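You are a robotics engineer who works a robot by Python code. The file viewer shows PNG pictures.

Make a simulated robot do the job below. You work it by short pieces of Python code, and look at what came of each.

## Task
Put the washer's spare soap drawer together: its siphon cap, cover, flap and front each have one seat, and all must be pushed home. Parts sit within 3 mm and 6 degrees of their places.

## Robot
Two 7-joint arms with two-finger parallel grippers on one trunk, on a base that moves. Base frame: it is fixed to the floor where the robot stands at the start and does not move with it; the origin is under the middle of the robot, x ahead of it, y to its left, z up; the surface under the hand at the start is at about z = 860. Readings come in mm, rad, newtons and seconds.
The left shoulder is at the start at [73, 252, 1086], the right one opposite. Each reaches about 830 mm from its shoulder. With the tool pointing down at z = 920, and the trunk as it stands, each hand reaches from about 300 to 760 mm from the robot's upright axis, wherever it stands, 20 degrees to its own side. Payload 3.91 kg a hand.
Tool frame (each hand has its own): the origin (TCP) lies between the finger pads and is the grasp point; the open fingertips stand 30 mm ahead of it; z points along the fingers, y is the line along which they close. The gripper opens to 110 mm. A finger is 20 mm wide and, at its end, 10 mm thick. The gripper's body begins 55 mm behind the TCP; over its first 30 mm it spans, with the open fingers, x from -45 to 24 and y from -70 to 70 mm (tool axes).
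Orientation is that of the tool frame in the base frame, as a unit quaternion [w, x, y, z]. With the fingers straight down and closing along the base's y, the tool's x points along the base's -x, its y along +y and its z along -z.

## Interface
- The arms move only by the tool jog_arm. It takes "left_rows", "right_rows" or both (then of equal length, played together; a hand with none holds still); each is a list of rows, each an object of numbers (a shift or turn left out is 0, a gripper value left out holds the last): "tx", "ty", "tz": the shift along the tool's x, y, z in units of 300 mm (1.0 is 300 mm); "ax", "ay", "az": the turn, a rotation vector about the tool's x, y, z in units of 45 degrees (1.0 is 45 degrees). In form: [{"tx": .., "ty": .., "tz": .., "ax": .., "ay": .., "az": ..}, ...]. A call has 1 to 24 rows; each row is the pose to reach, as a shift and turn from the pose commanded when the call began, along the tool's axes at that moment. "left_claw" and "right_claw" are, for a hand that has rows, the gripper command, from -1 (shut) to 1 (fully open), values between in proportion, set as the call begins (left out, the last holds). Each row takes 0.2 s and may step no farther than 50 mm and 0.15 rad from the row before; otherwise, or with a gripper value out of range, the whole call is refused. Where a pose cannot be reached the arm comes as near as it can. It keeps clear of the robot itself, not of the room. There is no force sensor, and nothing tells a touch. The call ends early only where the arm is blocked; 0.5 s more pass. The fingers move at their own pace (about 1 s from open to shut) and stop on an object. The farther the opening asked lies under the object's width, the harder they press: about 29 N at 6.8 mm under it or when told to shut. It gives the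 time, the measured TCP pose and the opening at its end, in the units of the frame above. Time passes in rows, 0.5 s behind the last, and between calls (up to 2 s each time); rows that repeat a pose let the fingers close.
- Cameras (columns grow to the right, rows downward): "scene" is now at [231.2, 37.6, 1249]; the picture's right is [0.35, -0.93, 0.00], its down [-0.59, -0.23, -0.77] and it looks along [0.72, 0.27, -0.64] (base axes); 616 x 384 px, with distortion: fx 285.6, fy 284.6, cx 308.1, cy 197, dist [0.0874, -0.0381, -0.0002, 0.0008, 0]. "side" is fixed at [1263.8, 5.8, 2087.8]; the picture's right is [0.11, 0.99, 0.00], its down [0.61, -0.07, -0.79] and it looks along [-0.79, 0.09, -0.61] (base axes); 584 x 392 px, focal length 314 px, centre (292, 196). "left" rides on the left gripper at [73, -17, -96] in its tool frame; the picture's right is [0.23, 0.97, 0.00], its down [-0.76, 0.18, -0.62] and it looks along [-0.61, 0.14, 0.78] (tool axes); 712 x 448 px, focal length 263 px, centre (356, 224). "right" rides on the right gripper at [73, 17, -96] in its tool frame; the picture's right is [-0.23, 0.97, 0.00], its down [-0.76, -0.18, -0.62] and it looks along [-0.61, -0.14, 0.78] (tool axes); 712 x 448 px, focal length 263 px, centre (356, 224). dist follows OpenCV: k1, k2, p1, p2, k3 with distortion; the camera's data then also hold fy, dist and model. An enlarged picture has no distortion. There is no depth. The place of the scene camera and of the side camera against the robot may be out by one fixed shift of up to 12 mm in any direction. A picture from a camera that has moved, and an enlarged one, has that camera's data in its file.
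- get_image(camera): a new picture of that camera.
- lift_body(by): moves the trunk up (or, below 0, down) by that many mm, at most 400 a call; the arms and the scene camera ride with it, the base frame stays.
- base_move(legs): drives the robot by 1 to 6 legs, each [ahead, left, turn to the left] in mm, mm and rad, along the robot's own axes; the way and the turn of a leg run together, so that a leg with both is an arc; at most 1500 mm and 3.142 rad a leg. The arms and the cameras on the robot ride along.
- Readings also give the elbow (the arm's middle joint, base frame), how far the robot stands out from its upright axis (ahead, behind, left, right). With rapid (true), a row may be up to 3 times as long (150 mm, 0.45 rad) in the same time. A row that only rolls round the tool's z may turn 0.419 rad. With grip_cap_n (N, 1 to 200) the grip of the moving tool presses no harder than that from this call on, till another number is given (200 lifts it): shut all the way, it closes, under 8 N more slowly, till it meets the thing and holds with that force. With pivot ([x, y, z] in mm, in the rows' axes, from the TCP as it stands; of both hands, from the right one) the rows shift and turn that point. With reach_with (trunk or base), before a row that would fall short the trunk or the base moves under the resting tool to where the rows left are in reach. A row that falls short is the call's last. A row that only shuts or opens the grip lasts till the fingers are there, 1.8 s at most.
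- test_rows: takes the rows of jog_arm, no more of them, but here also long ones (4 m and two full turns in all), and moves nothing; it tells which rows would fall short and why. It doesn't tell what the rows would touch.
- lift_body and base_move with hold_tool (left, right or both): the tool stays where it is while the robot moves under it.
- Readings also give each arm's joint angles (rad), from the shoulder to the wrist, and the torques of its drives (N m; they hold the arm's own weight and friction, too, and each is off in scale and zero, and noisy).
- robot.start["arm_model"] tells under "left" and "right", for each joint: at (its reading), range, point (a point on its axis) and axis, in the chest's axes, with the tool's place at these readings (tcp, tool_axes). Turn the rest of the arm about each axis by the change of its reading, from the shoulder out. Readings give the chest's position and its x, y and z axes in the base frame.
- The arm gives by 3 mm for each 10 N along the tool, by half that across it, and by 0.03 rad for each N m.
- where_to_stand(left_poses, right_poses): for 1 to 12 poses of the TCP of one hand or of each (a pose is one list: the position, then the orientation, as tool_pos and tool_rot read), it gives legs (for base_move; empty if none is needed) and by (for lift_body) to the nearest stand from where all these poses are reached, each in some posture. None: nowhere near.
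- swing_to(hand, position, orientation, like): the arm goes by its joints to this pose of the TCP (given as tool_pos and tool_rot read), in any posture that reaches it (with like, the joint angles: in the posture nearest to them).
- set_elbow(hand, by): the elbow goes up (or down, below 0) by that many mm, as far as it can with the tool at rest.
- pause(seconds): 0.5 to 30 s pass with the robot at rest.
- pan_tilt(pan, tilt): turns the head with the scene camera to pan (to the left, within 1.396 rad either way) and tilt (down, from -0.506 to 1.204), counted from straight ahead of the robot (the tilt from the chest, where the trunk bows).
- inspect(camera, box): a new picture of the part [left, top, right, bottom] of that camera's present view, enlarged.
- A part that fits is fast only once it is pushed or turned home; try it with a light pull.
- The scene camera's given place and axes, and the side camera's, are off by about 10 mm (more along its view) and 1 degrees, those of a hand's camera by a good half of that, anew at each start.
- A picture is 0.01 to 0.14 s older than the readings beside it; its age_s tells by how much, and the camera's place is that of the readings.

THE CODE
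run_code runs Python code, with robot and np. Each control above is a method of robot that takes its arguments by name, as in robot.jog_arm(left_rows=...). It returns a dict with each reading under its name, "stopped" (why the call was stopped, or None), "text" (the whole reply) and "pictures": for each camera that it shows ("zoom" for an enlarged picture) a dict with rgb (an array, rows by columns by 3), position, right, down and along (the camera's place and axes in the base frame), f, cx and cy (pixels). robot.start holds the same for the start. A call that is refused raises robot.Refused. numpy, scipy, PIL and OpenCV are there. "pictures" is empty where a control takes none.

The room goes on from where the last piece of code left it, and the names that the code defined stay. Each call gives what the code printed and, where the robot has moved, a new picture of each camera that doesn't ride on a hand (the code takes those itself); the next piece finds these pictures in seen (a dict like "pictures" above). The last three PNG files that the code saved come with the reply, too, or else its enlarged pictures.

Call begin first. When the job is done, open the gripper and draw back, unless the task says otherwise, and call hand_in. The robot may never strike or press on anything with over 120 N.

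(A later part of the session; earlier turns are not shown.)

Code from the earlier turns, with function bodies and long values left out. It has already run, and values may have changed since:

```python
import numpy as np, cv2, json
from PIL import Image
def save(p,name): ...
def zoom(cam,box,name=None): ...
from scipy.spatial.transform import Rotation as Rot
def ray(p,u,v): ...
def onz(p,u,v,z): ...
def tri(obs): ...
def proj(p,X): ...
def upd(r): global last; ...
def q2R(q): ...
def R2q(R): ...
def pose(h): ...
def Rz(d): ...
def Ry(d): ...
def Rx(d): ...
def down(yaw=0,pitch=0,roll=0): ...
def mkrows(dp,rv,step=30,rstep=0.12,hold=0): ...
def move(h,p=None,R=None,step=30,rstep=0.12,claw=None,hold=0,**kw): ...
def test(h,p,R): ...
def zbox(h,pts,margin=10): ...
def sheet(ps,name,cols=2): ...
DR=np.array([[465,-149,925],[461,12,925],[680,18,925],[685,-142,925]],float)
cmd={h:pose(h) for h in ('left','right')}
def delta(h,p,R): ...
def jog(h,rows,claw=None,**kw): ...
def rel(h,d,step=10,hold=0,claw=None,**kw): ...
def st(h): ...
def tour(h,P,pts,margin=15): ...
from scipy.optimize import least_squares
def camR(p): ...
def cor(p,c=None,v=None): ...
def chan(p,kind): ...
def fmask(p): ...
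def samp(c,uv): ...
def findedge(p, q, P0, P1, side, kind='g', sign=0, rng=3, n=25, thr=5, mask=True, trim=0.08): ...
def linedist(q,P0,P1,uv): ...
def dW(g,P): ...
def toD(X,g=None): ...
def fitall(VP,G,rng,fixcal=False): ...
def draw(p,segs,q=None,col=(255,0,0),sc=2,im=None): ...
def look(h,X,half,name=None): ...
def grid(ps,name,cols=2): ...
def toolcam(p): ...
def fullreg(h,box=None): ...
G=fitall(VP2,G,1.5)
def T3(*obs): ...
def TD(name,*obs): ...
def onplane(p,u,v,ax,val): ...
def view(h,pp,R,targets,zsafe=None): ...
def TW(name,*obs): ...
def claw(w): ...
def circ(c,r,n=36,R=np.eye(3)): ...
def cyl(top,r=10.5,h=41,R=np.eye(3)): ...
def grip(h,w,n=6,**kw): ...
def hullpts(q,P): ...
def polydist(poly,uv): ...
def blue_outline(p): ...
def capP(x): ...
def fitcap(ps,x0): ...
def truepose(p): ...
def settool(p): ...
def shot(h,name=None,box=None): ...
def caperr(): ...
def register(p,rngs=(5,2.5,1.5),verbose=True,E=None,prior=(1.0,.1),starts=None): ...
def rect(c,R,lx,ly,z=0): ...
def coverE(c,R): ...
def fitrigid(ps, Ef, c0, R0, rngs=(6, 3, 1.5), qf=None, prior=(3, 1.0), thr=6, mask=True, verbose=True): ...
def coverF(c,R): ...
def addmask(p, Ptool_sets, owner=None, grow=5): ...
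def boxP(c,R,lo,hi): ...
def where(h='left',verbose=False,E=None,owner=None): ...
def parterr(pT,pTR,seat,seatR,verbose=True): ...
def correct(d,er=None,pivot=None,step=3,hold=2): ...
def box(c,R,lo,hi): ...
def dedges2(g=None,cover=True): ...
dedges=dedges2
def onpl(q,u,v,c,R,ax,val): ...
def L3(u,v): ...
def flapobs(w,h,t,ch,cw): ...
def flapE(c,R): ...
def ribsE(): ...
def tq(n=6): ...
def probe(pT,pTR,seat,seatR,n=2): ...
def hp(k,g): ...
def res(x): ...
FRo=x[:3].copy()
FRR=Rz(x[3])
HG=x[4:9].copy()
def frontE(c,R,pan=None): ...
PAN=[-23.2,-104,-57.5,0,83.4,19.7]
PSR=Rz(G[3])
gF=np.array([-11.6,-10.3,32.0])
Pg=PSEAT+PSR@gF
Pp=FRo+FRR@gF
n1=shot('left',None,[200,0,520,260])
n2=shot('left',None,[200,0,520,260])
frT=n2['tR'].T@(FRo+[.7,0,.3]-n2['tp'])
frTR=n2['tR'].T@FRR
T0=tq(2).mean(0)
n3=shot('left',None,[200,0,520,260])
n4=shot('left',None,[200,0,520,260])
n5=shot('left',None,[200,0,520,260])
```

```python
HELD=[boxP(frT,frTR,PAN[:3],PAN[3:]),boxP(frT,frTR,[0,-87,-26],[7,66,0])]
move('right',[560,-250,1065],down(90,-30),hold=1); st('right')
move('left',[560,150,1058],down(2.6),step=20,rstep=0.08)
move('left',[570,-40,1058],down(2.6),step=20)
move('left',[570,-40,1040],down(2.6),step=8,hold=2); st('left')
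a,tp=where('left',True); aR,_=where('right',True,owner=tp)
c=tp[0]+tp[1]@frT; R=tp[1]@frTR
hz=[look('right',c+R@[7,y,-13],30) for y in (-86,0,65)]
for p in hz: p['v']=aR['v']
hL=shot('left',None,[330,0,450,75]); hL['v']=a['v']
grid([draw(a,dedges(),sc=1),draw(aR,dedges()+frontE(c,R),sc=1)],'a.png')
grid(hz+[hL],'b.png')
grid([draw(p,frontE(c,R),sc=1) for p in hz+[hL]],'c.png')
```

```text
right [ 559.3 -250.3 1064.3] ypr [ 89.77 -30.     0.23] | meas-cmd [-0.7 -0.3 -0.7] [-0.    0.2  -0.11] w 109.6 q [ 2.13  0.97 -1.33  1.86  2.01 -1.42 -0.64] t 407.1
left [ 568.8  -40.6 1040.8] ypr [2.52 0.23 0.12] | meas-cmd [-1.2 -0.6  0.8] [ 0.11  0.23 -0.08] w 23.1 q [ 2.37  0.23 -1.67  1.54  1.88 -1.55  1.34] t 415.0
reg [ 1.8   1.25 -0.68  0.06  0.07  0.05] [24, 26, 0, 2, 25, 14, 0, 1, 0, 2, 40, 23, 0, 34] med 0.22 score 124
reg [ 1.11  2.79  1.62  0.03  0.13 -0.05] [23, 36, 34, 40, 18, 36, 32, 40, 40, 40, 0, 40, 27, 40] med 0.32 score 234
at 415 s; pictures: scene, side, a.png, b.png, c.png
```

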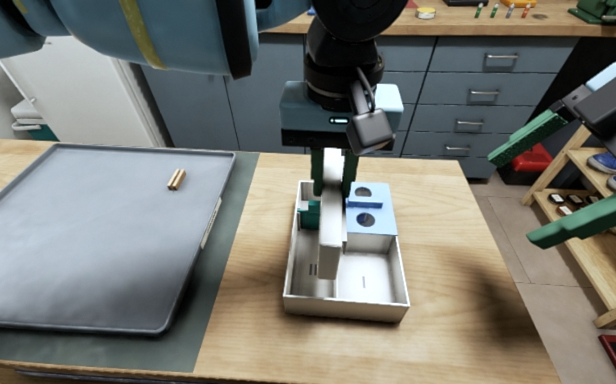

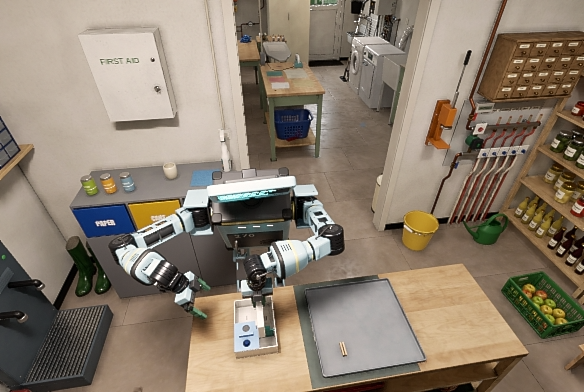

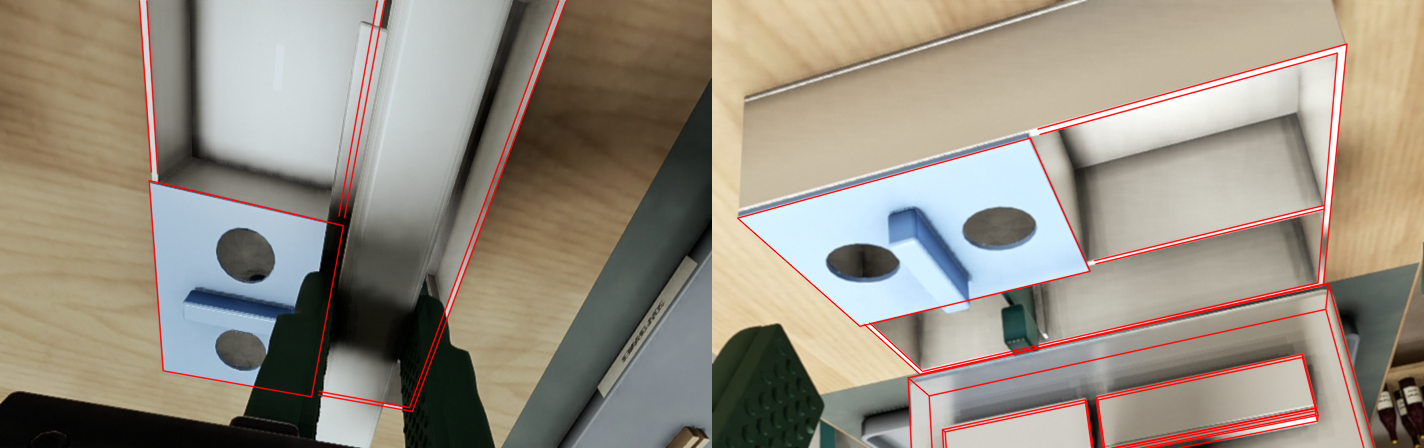

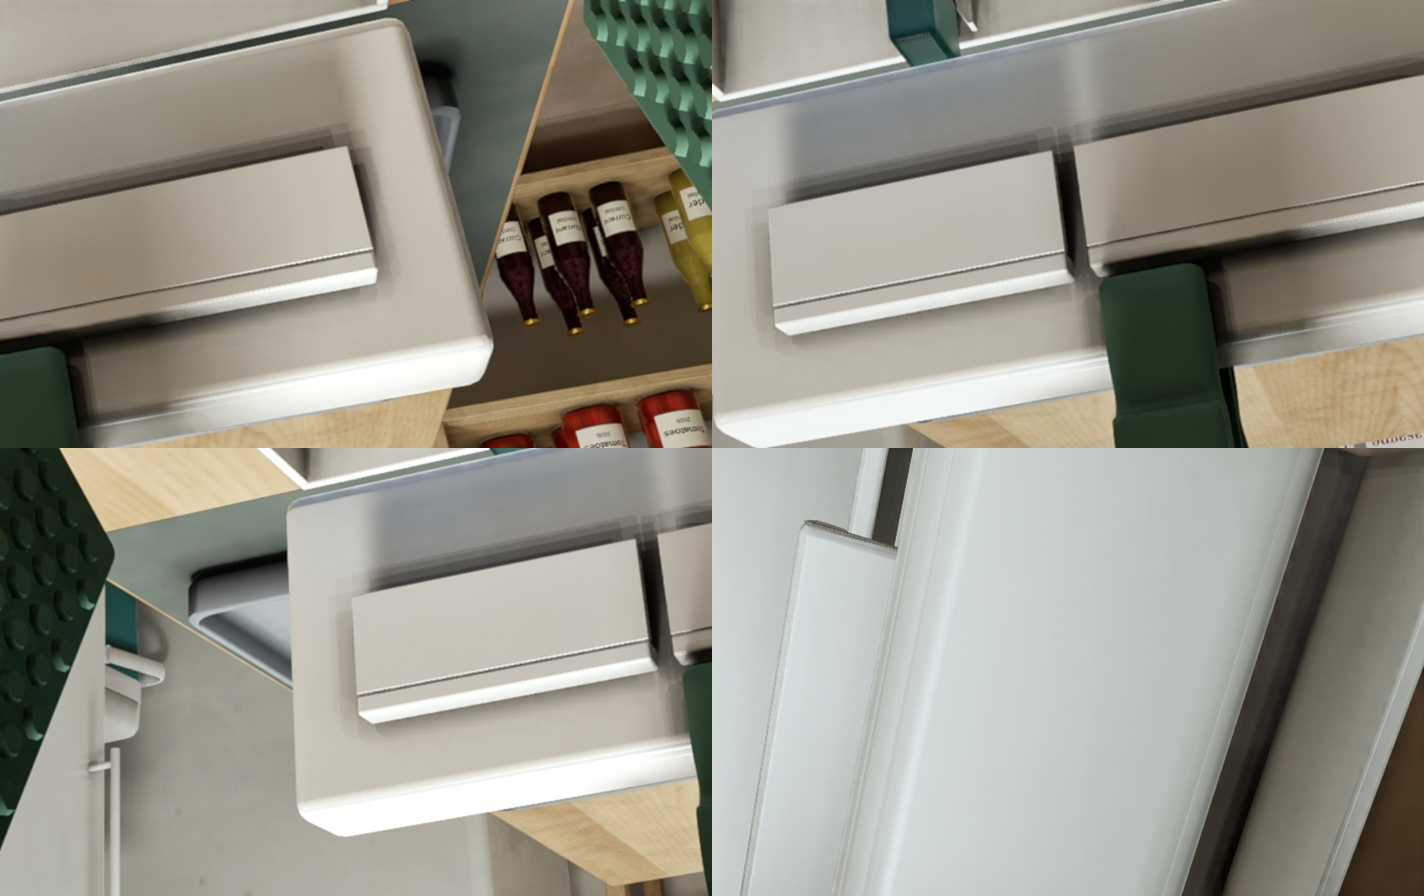

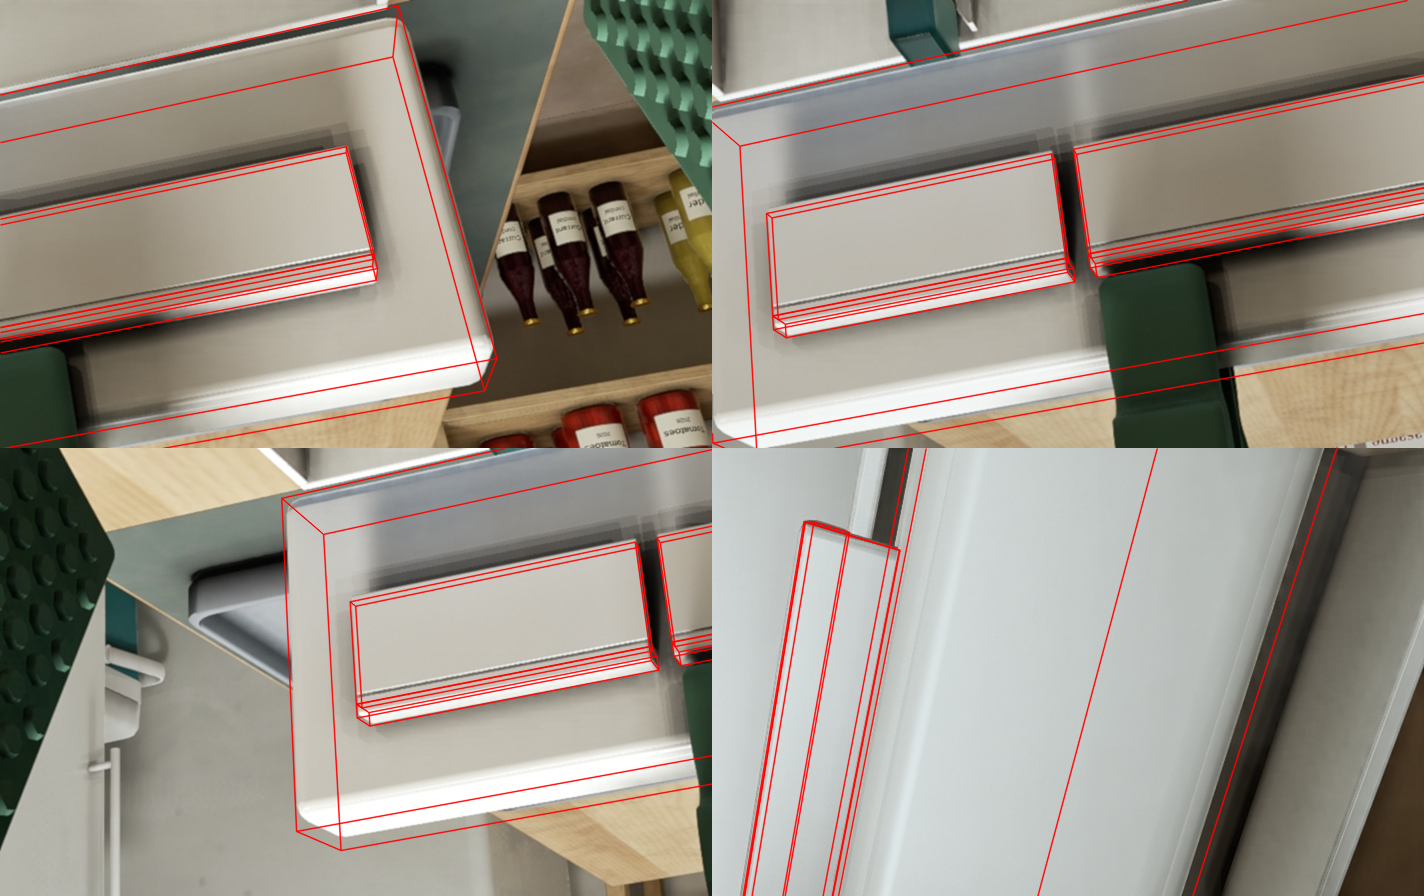

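```python
O2=[(hz[0],dict(b1=(347,146),t1=(378,268),r1=(376,283))),(hz[1],dict(b4=(56,208),b3=(339,150),b2=(361,145),t4=(63,322),r4=(76,335),t3=(354,268),r3=(362,280),t2=(377,263))),(hL,dict(t1=(89,76),r1=(185,102)))]
def res(x):
    cc=c+R@x[:3]; RR=R@Rot.from_rotvec(x[3:6],degrees=True).as_matrix(); g=x[6:]
    out=[x[:6]/np.array([.5,.7,.7,.5,.3,.3]),(g-HG)/.25]
    for p,o in O2:
        for k,uv in o.items(): out.append((proj(cor(p),cc+RR@hp(k,g))[0]-uv)/1.2)
    out.append(linedist(cor(hL),cc+RR@hp('t1',g),cc+RR@hp('t2',g),np.array([[30.,446]]))/1.5)
    return np.concatenate(out)
s=least_squares(res,np.r_[np.zeros(6),HG]); print(s.x,abs(s.fun).max())
HG=s.x[6:].copy(); frT=frT+frTR@s.x[:3]; frTR=frTR@Rot.from_rotvec(s.x[3:6],degrees=True).as_matrix()
print('hook ends in drawer y',10.44+HG[2],10.44+HG[4],'walls',G[5]/2-G[6])
PSEAT=dW(G,[-109.9,10.35,4.0])
FF=(frT,frTR,PSEAT,PSR); Rt=PSR@frTR.T
move('left',[570,-40,1058],None,step=10)
move('right',[490,-265,1000],down(90,-30),hold=1); st('right')
move('left',[520,-20,1058],down(90),step=20,rstep=0.08)
move('left',PSEAT+[0,0,90]-Rt@frT,Rt,step=20)
move('left',PSEAT+[0,0,62]-Rt@frT,Rt,step=8,hold=2); st('left')
e,er,a=parterr(*FF); tp=truepose(a)
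c=tp[0]+tp[1]@frT; R=tp[1]@frTR
aR,_=where('right',True,owner=tp)
bR=look('right',dW(G,[-110,-80,15]),45); bR['v']=aR['v']
grid([draw(a,dedges(),sc=1),draw(aR,dedges(),sc=1),bR,draw(bR,dedges()+frontE(c,R),sc=1)],'a.png')
```

```text
[ -0.08   0.11  -0.68  -0.51   0.15   0.17   6.88  26.19 -86.3    4.74  65.43] 2.286141109811742
hook ends in drawer y -75.86402906366195 75.86968417881518 walls 76.72125722216359
right [ 490.1 -265.8 1000.3] ypr [ 90.   -29.84   0.  ] | meas-cmd [ 0.1 -0.8  0.3] [-0.16  0.    0.  ] w 109.6 q [ 1.98  1.18 -1.35  2.17  1.92 -1.27 -0.6 ] t 417.0
left [ 462.9  -69.6 1014.8] ypr [92.43 -0.4  -0.09] | meas-cmd [ 0.89  1.19 -0.42] [-0.    0.09  0.14] w 23.1 q [ 2.83  0.04 -2.1   1.88  2.29 -1.02  3.02] t 423.9
reg [ 0.34  1.52 -0.12  0.04  0.01 -0.04] [0, 36, 0, 40, 0, 34, 0, 40, 29, 38, 0, 8, 18, 0] med 0.26 score 165
err [ 1.45  3.58 62.44] rot [-0.07 -0.08  0.13] true-cmd [1.44 3.6  0.45] tq [14.54, 4.91, 6.43]
reg [-0.05  1.14  2.66  0.16  0.01 -0.03] [0, 17, 0, 2, 0, 17, 0, 7, 40, 38, 0, 9, 13, 0] med 0.51 score 52
at 424 s; pictures: scene, side, a.png
```

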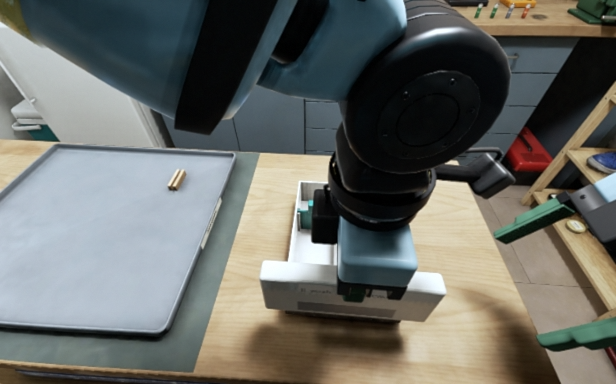

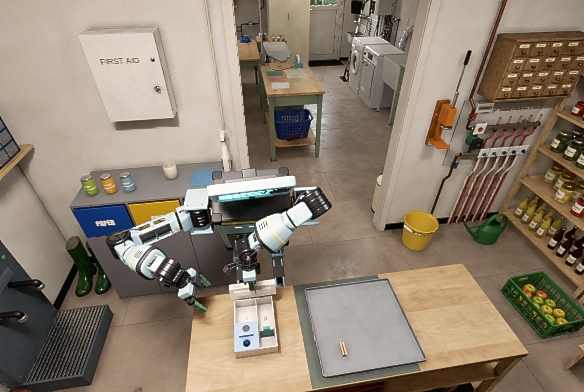

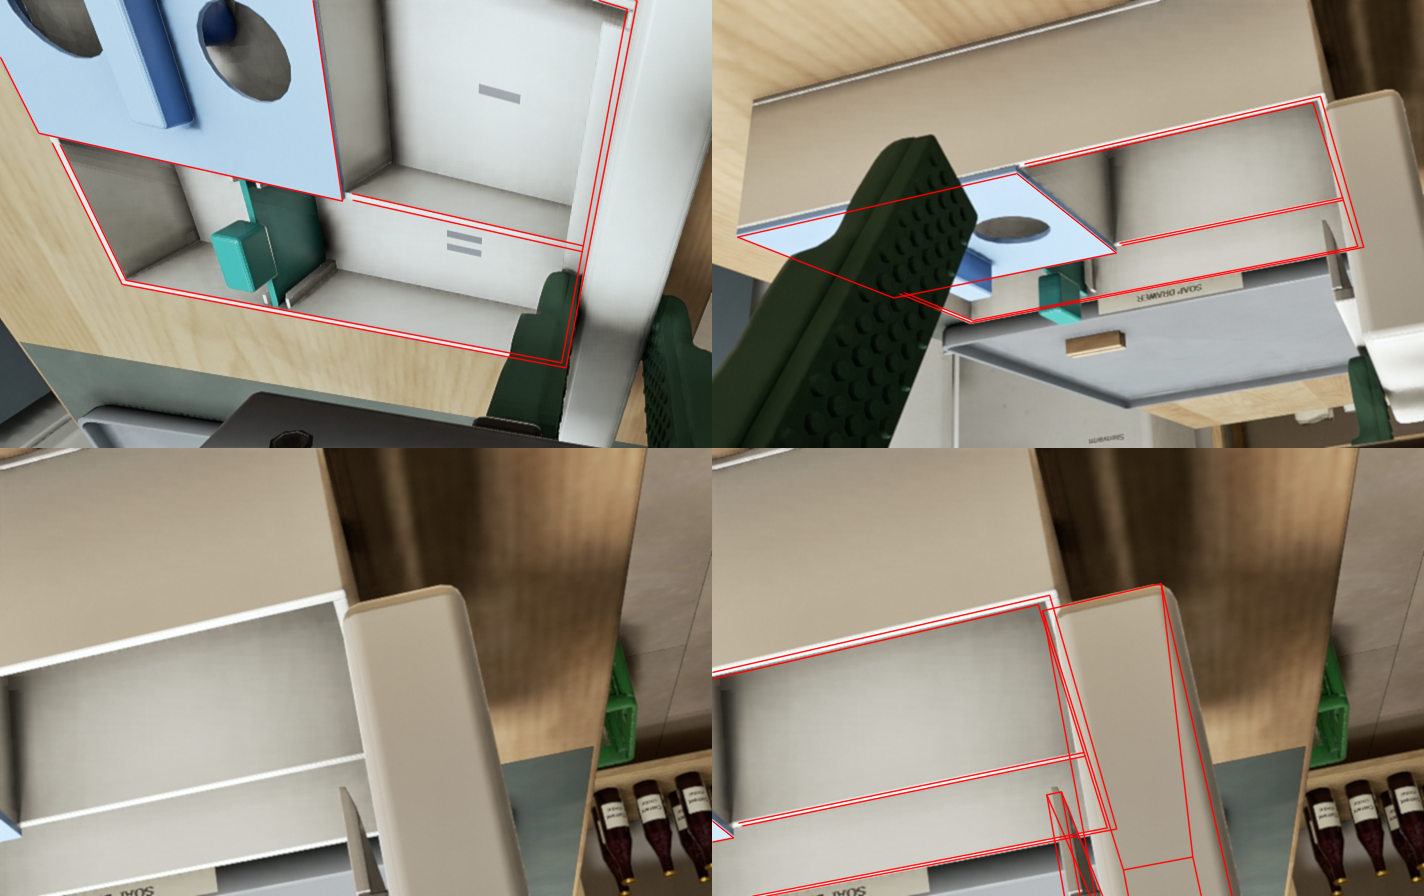

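```python
def dv(d): return Rz(G[3])@np.array(d,float)
correct(np.array([-e[0],-e[1],0])+dv([-2,0,0]),er,frT,step=3); e,er,a=parterr(*FF)
correct(np.array([-e[0]*0,-e[1]*.7,-14]),None,frT,step=3); e,er,a=parterr(*FF,False)
correct(np.array([0,-e[1]*.5,26.5-e[2]]),er*.5,frT,step=4); e,er,a=parterr(*FF,False)
def regR(tp):
    aR=shot('right',None,zbox('right',DR,15)); m0=fmask(aR).copy(); addmask(aR,HELD[:1],tp,2); aR['_m']=aR['_m2']
    E=dedges()+[(dW(G,[-G[4]/2,-G[5]/2,-3]),dW(G,[-G[4]/2,-G[5]/2,-50]),dv([-1,0,0]),'b',-1),(dW(G,[G[4]/2,-G[5]/2,-3]),dW(G,[G[4]/2,-G[5]/2,-50]),dv([1,0,0]),'b',-1)]
    register(aR,E=E,prior=(2,.1),starts=[np.r_[x,y,z,0,0,0] for x in (-1,1,3) for y,z in ((1,0),(3,1))]); return aR
tp=truepose(a); c=tp[0]+tp[1]@frT; R=tp[1]@frTR
aR=regR(tp)
bR=look('right',dW(G,[-110,-80,12]),25); bR['v']=aR['v']
hL=shot('left',None,[310,0,430,75]); hL['v']=a['v']
grid([draw(a,dedges(),sc=1),draw(aR,dedges(),sc=1),bR,draw(bR,dedges()+frontE(c,R),sc=1)],'a.png')
sz=zoom('side',[225,280,290,322])
grid([hL,draw(hL,dedges()+frontE(c,R),sc=1),sz['rgb']],'b.png')
```

```text
reg [ 0.68  2.33  0.61 -0.01  0.01 -0.01] [0, 36, 0, 40, 5, 35, 0, 40, 26, 40, 0, 7, 17, 0] med 0.28 score 159
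err [-1.67 -0.48 62.83] rot [-0.01 -0.1   0.16] true-cmd [1.75 3.18 0.81] tq [13.94, 4.88, 6.14]
err [-2.41 -0.1  49.03] rot [-0.03 -0.08  0.16] true-cmd [1.02 3.23 1.02] tq [13.99, 5.06, 6.12]
err [-2.17  0.09 26.27] rot [-0.05 -0.07  0.13] true-cmd [1.26 3.39 0.8 ] tq [14.66, 5.19, 5.9]
reg [ 3.39  3.4   2.66 -0.03  0.03  0.02] [39, 17, 0, 0, 40, 18, 0, 11, 39, 39, 0, 0, 14, 39, 0, 0] med 0.22 score 126
at 428 s; pictures: scene, side, a.png, b.png
```

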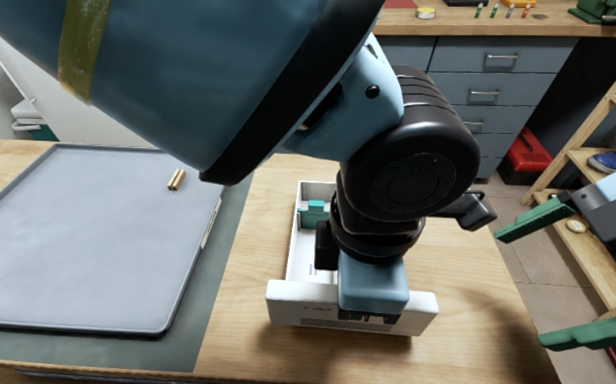

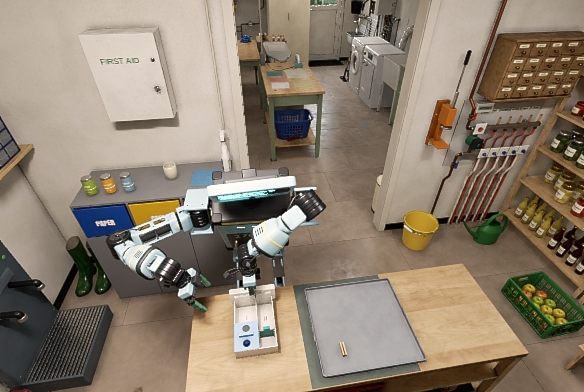

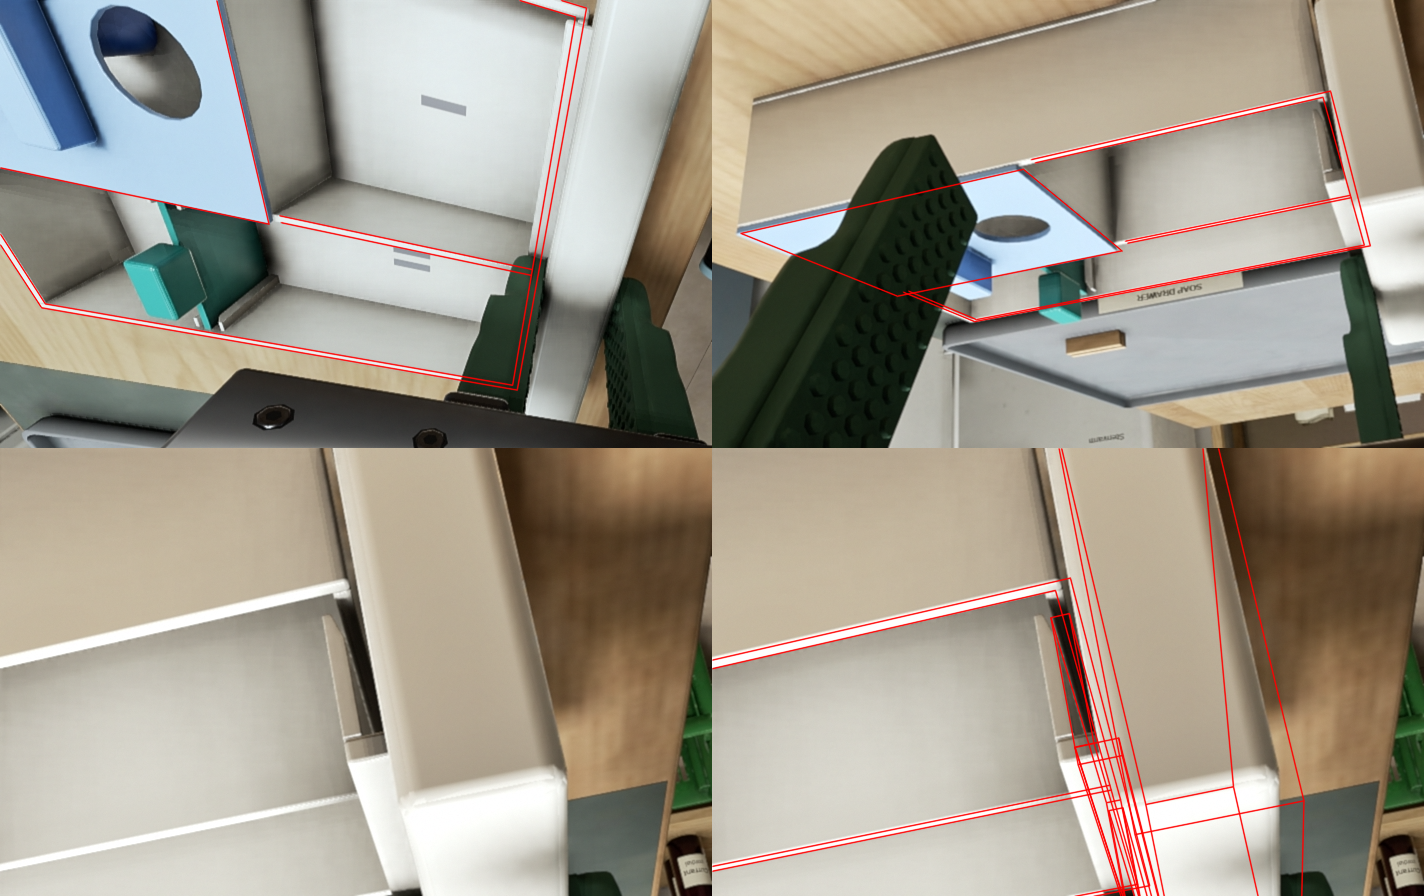

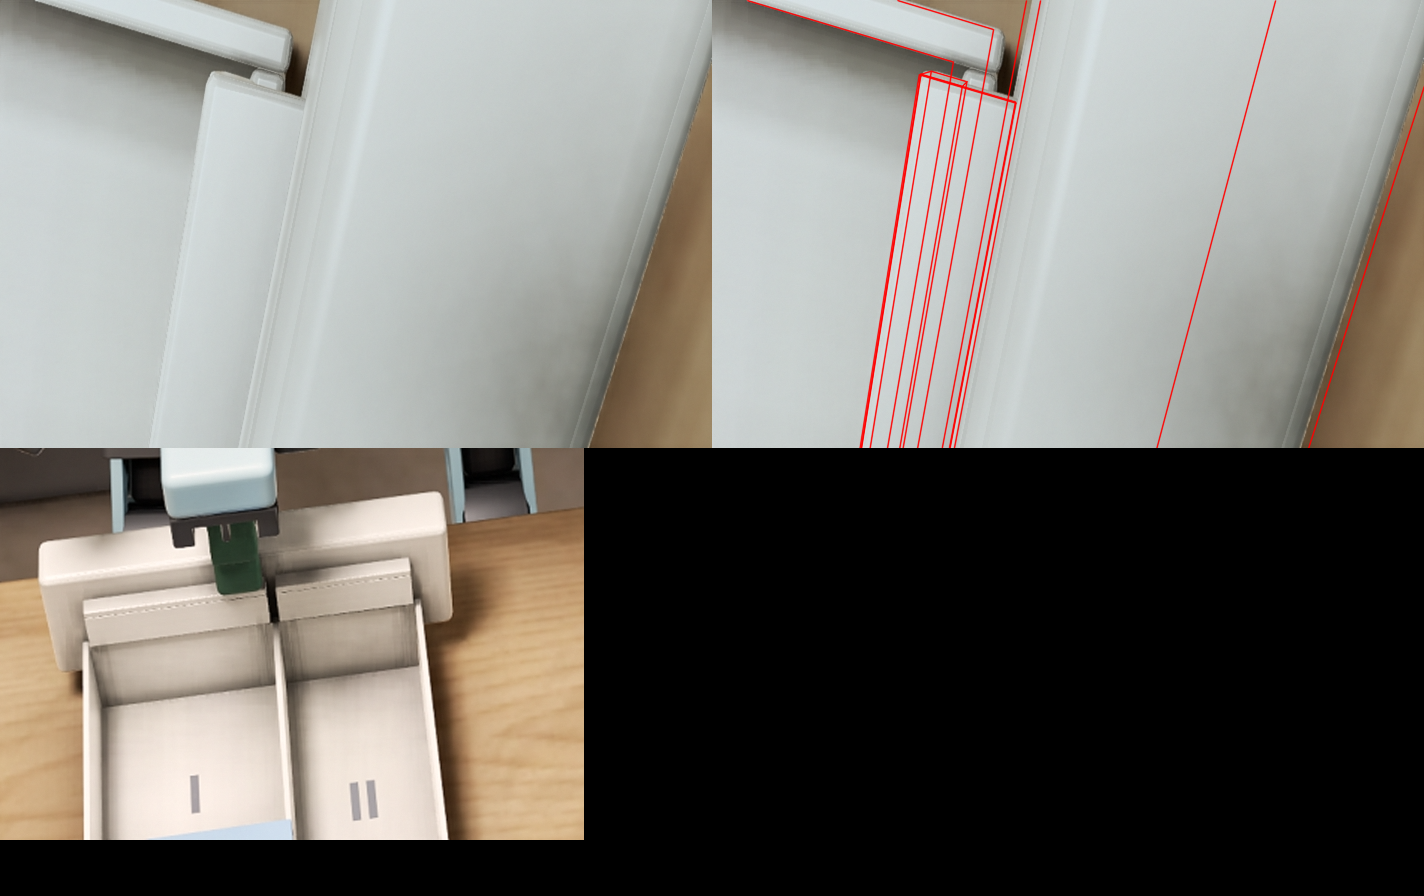

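```python
print('model corner',-G[4]/2,-G[5]/2,'inner',-G[4]/2+G[6],-G[5]/2+G[6])
for uv in [(292,34),(287,62),(283,85),(251,75),(250,17),(200,47),(100,19)]: print(uv,onplane(hL,*uv,2,0))
cD=toD(c); print('front origin in D',cD)
for uv in [(214,71),(303,97),(150,446),(241,446)]: print(uv,onplane(hL,*uv,2,cD[2]))
# right view: relative x of wall and hook at the same end
for nm,uv,y in [('wall outer corner',(347,131),-79.5),('wall inner corner',(331,146),-76.7),('hook tip outer',(322,170),-75.9),('hook tip inner',(331,167),-75.9),('hook top outer',(347,310),-75.9),('hook root',(386,305),-75.9),('hook inner face',(360,287),-75.9),('roof root',(383,285),-75.9)]: print(nm,onplane(bR,*uv,1,y))
Image.fromarray(cv2.resize(bR['rgb'][100:340,260:460],None,fx=4,fy=4,interpolation=cv2.INTER_CUBIC)).save('a.png')
Image.fromarray(cv2.resize(hL['rgb'][0:150,170:370],None,fx=5,fy=5,interpolation=cv2.INTER_CUBIC)).save('b.png')
```

```text
model corner -109.31775575273119 -79.52627375996593 inner -106.51273921492884 -76.72125722216359
(292, 34) [-110.22  -79.45    0.  ]
(287, 62) [-110.24  -77.59    0.  ]
(283, 85) [-110.26  -76.05    0.  ]
(251, 75) [-107.48  -76.08    0.  ]
(250, 17) [-106.58  -79.71    0.  ]
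(200, 47) [-102.93  -76.89    0.  ]
(100, 19) [-94.5  -76.77   0.  ]
front origin in D [-112.06   10.54   30.27]
(214, 71) [-105.39  -76.05   30.27]
(303, 97) [-111.72  -76.07   30.27]
(150, 446) [-105.16  -52.48   30.27]
(241, 446) [-112.11  -54.11   30.27]
wall outer corner [-107.51  -79.5    -0.32]
wall inner corner [-104.44  -76.7     0.11]
hook tip outer [-102.29  -75.9     3.59]
hook tip inner [-103.79  -75.9     3.42]
hook top outer [-102.27  -75.9    28.63]
hook root [-108.31  -75.9    29.15]
hook inner face [-104.88  -75.9    25.25]
roof root [-108.43  -75.9    25.73]
at 428 s; pictures: a.png, b.png
```

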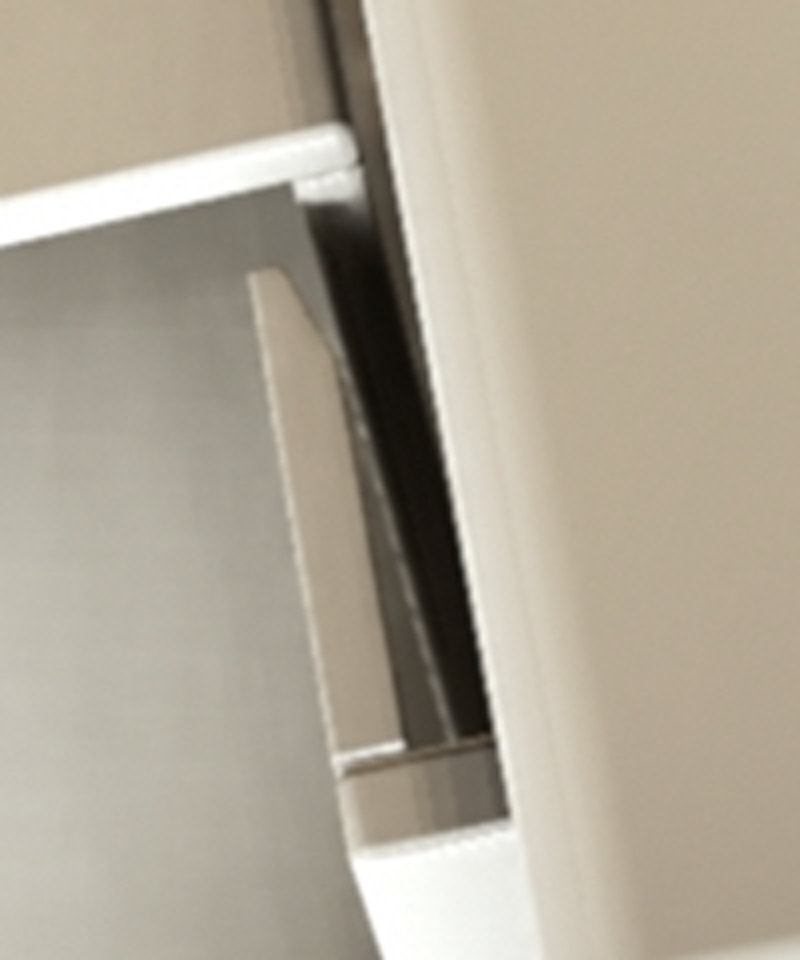

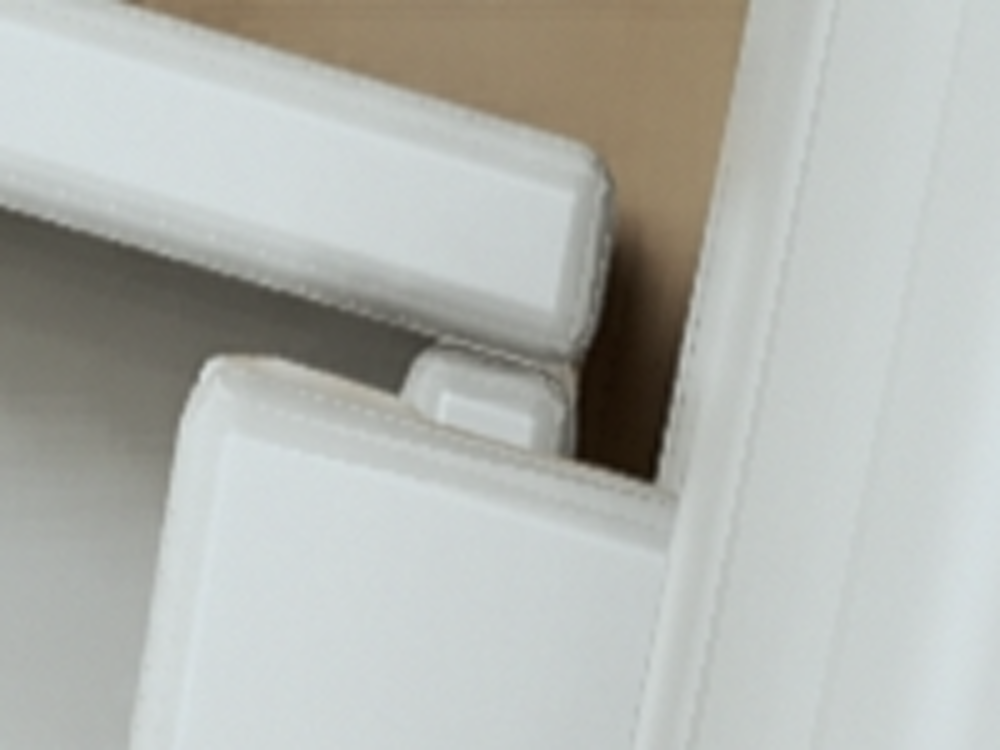

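```python
PSEAT=dW(G,[-110.85,10.45,4.0]); FF=(frT,frTR,PSEAT,PSR)
e,er,a=parterr(*FF,False)
correct([-e[0],-e[1],-2],er*.5,frT,step=2); e,er,a=parterr(*FF,False)
if np.hypot(*e[:2])>.45:
    correct([-e[0]*.7,-e[1]*.7,0],None,frT,step=2); e,er,a=parterr(*FF,False)
for dz in [-2.5,-2.5,-2.5,-3]:
    rel('left',[-np.clip(e[0]*.4,-.3,.3),-np.clip(e[1]*.4,-.3,.3),dz],step=1.5,hold=1); e,er,a=parterr(*FF,False)
    if truepose(a)[0][2]-cmd['left'][0][2]>2.5: break
bR=look('right',dW(G,[-110,-80,5]),25); hL=shot('left',None,[310,0,430,75]); sz=zoom('side',[225,280,290,322])
grid([bR,hL,sz['rgb'],draw(a,dedges(),sc=1)],'a.png')
```

```text
err [-1.22  0.04 26.27] rot [-0.05 -0.07  0.13] true-cmd [1.26 3.39 0.8 ] tq [14.66, 5.19, 5.9]
err [ 0.37 -0.02 24.74] rot [-0.03  0.01 -0.26] true-cmd [1.57 3.43 1.28] tq [14.69, 5.28, 5.66]
err [ 0.09  0.   22.38] rot [ 0.01 -0.06 -0.28] true-cmd [1.39 3.43 1.39] tq [14.13, 5.12, 5.66]
err [ 0.17 -0.61 20.07] rot [-0.01 -0.07 -0.33] true-cmd [1.49 2.85 1.59] tq [13.55, 4.83, 5.42]
err [-0.32 -0.68 17.39] rot [-0.01 -0.08 -0.18] true-cmd [1.1 2.5 1.4] tq [13.74, 4.56, 5.64]
err [-0.01 -0.22 14.58] rot [ 0.01 -0.12 -0.17] true-cmd [1.26 2.68 1.58] tq [13.94, 5.11, 5.86]
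at 432 s; pictures: scene, side, a.png
```

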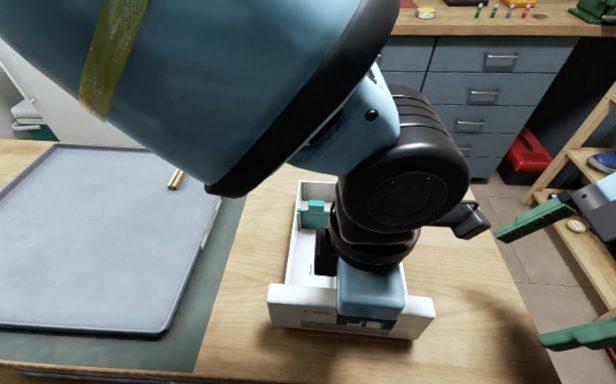

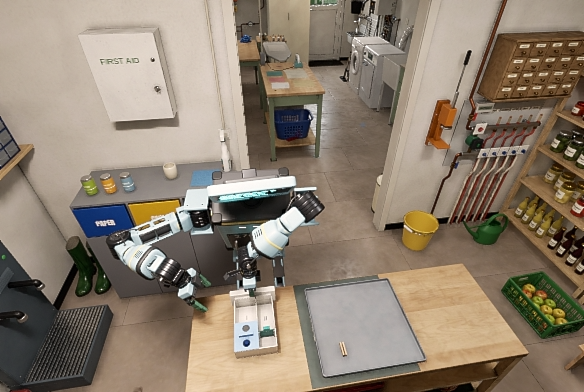

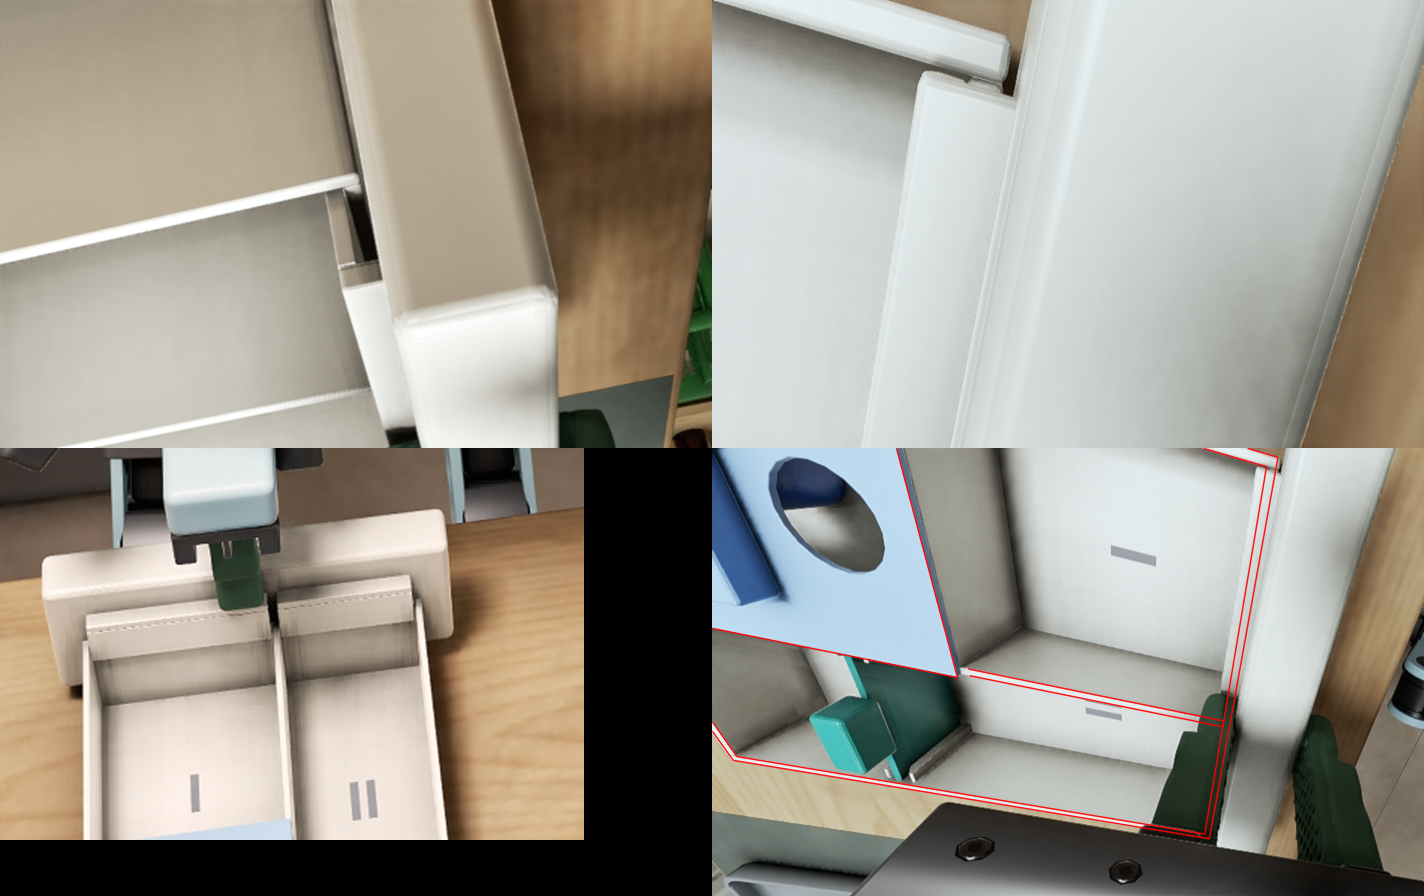

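```python
rel('left',[0,0.2,-5],step=2,hold=1); e,T,a=probe(*FF)
rel('left',[-np.clip(e[0]*.4,-.3,.3),-np.clip(e[1]*.4,-.3,.3),-5],step=2,hold=1); e,T,a=probe(*FF)
for i in range(7):
    rel('left',[0,0,-2.5],step=1.5); e,T,a=probe(*FF)
    if truepose(a)[0][2]-cmd['left'][0][2]>8.0: break
bR=look('right',dW(G,[-110,-80,-15]),45); hL=shot('left',None,[310,0,430,75]); sz=zoom('side',[225,280,290,322])
grid([bR,hL,sz['rgb'],draw(a,dedges(),sc=1)],'a.png')
```

```text
z 9.18 lag 1.18  J1 14.47 J3 5.57  xy [-0.75 -0.12] rot [ 0.01 -0.1  -0.26]
z 4.98 lag 2.00  J1 14.19 J3 5.37  xy [-1.7   0.29] rot [-0.06 -0.11 -0.24]
z 1.56 lag 1.13  J1 14.05 J3 5.43  xy [1.52 0.25] rot [-0.12  0.05  0.05]
z 1.33 lag 3.40  J1 12.63 J3 5.17  xy [1.4 0.4] rot [-0.12  0.08  0.05]
z 1.44 lag 6.02  J1 11.31 J3 3.94  xy [1.32 0.32] rot [-0.11  0.11  0.05]
z 1.46 lag 8.53  J1 9.72 J3 3.79  xy [1.3 0.3] rot [-0.09  0.12  0.06]
at 443 s; pictures: scene, side, a.png
```

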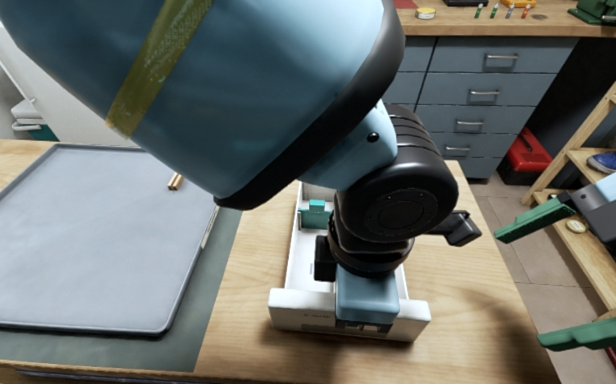

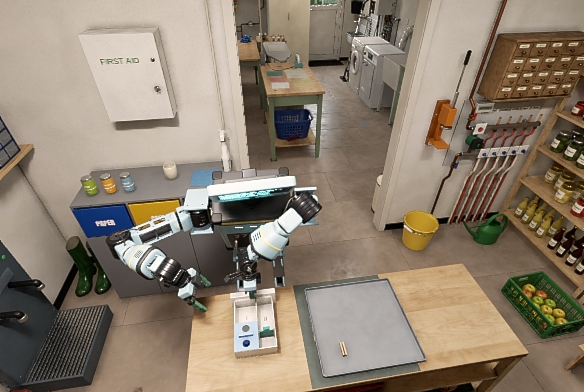

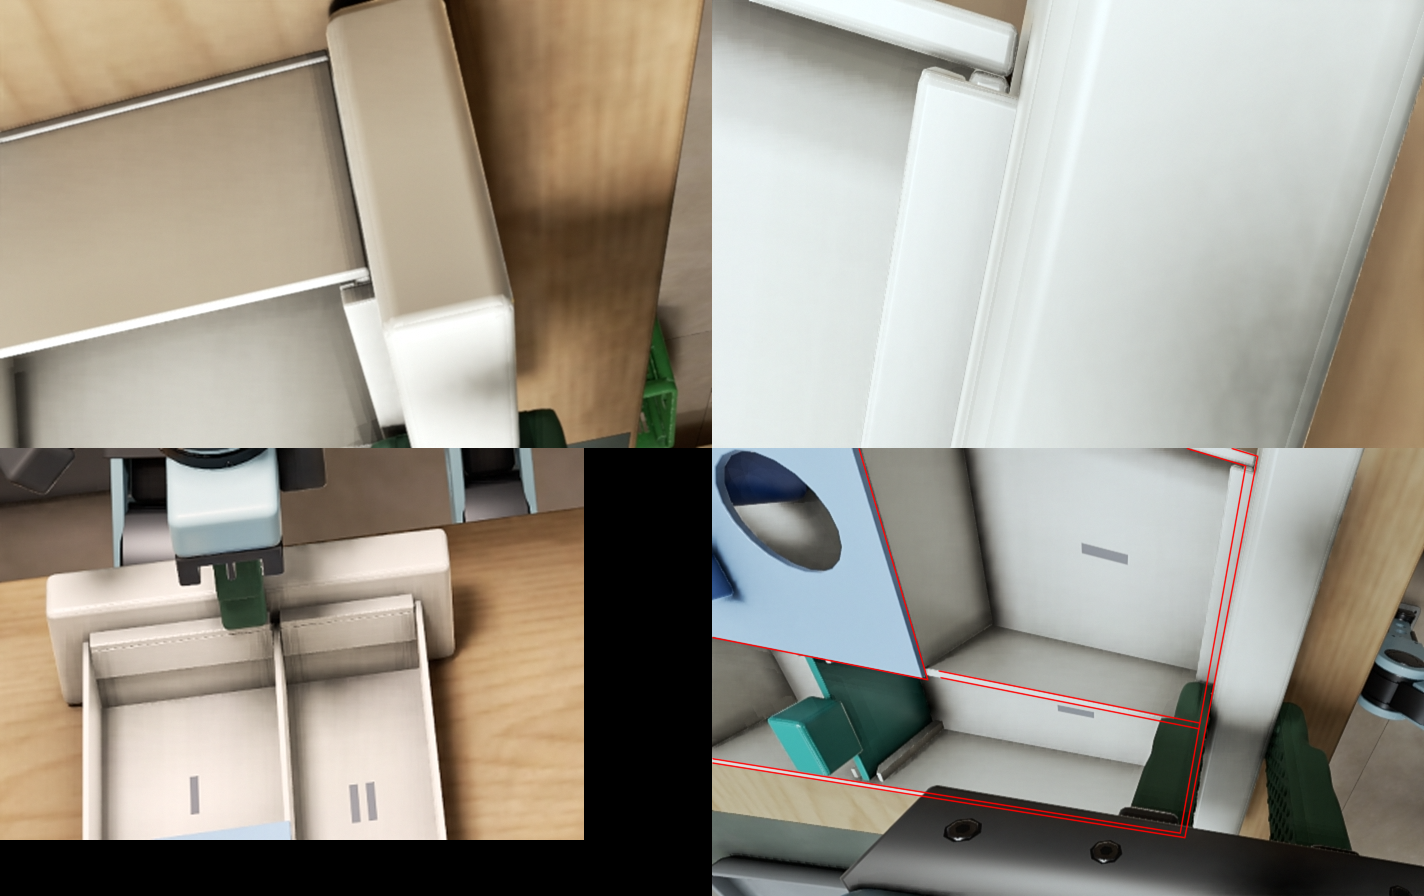

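```python
bR2=look('right',dW(G,[-110,-78,0]),10); bR2['v']=aR['v']
uv=proj(cor(bR2),dW(G,[-108,-78,0]))[0].astype(int); print(uv)
Image.fromarray(cv2.resize(bR2['rgb'][uv[1]-60:uv[1]+70,uv[0]-90:uv[0]+90],None,fx=6,fy=6,interpolation=cv2.INTER_CUBIC)).save('a.png')
bR3=look('right',dW(G,[-120,-95,-54]),20); bR3['v']=aR['v']; save(bR3,'b.png')
```

```text
[360 198]
at 443 s; pictures: a.png, b.png
```

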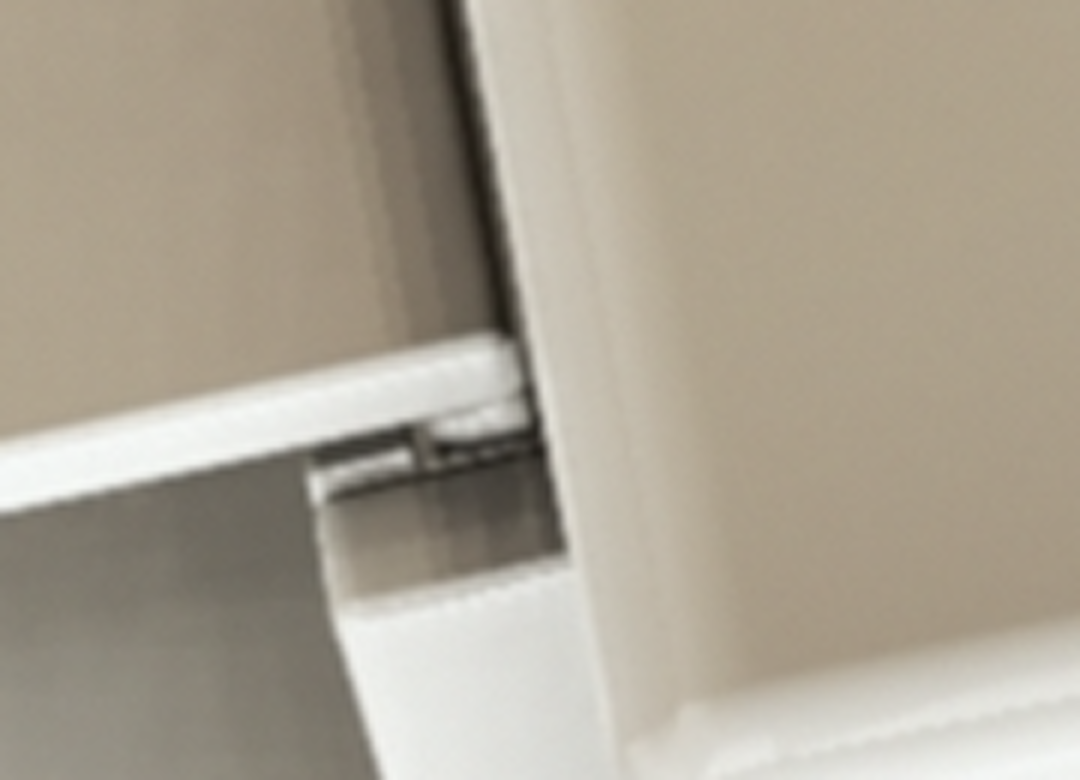

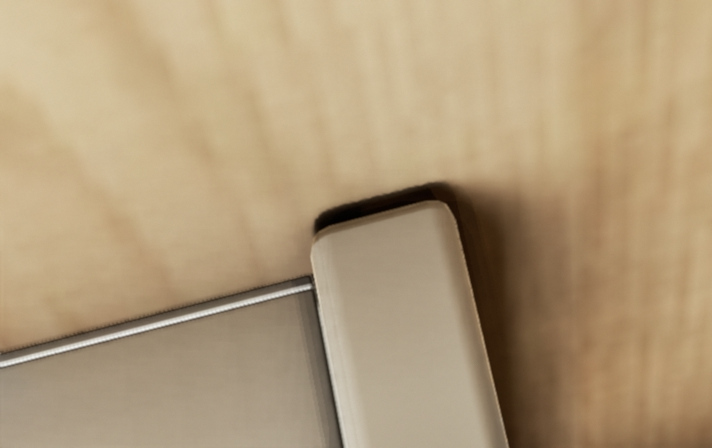

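```python
rel('left',[0,0,-1.5],step=1,hold=3); print(tq(2).mean(0)[:3])
rel('left',[0,0,8.6],step=2,hold=1); print(tq(2).mean(0)[:3])
bx=zbox('right',np.array([dW(G,[-135,-95,25]),dW(G,[-135,-95,-58]),dW(G,[-60,-80,-58]),dW(G,[-60,-80,0])]),6)
r0=shot('right',None,bx)
rel('left',[0,0,3.5],step=1,hold=2); print(tq(2).mean(0)[:3])
r1=shot('right',None,bx)
rel('left',[0,0,-4.5],step=1,hold=2); print(tq(2).mean(0)[:3])
r2=shot('right',None,bx)
grid([r0,r1,r2],'a.png')
```

```text
[8.12 1.47 3.23]
[14.79  5.29  5.56]
[15.53  5.55  5.94]
[14.18  5.47  5.14]
at 452 s; pictures: scene, side, a.png
```

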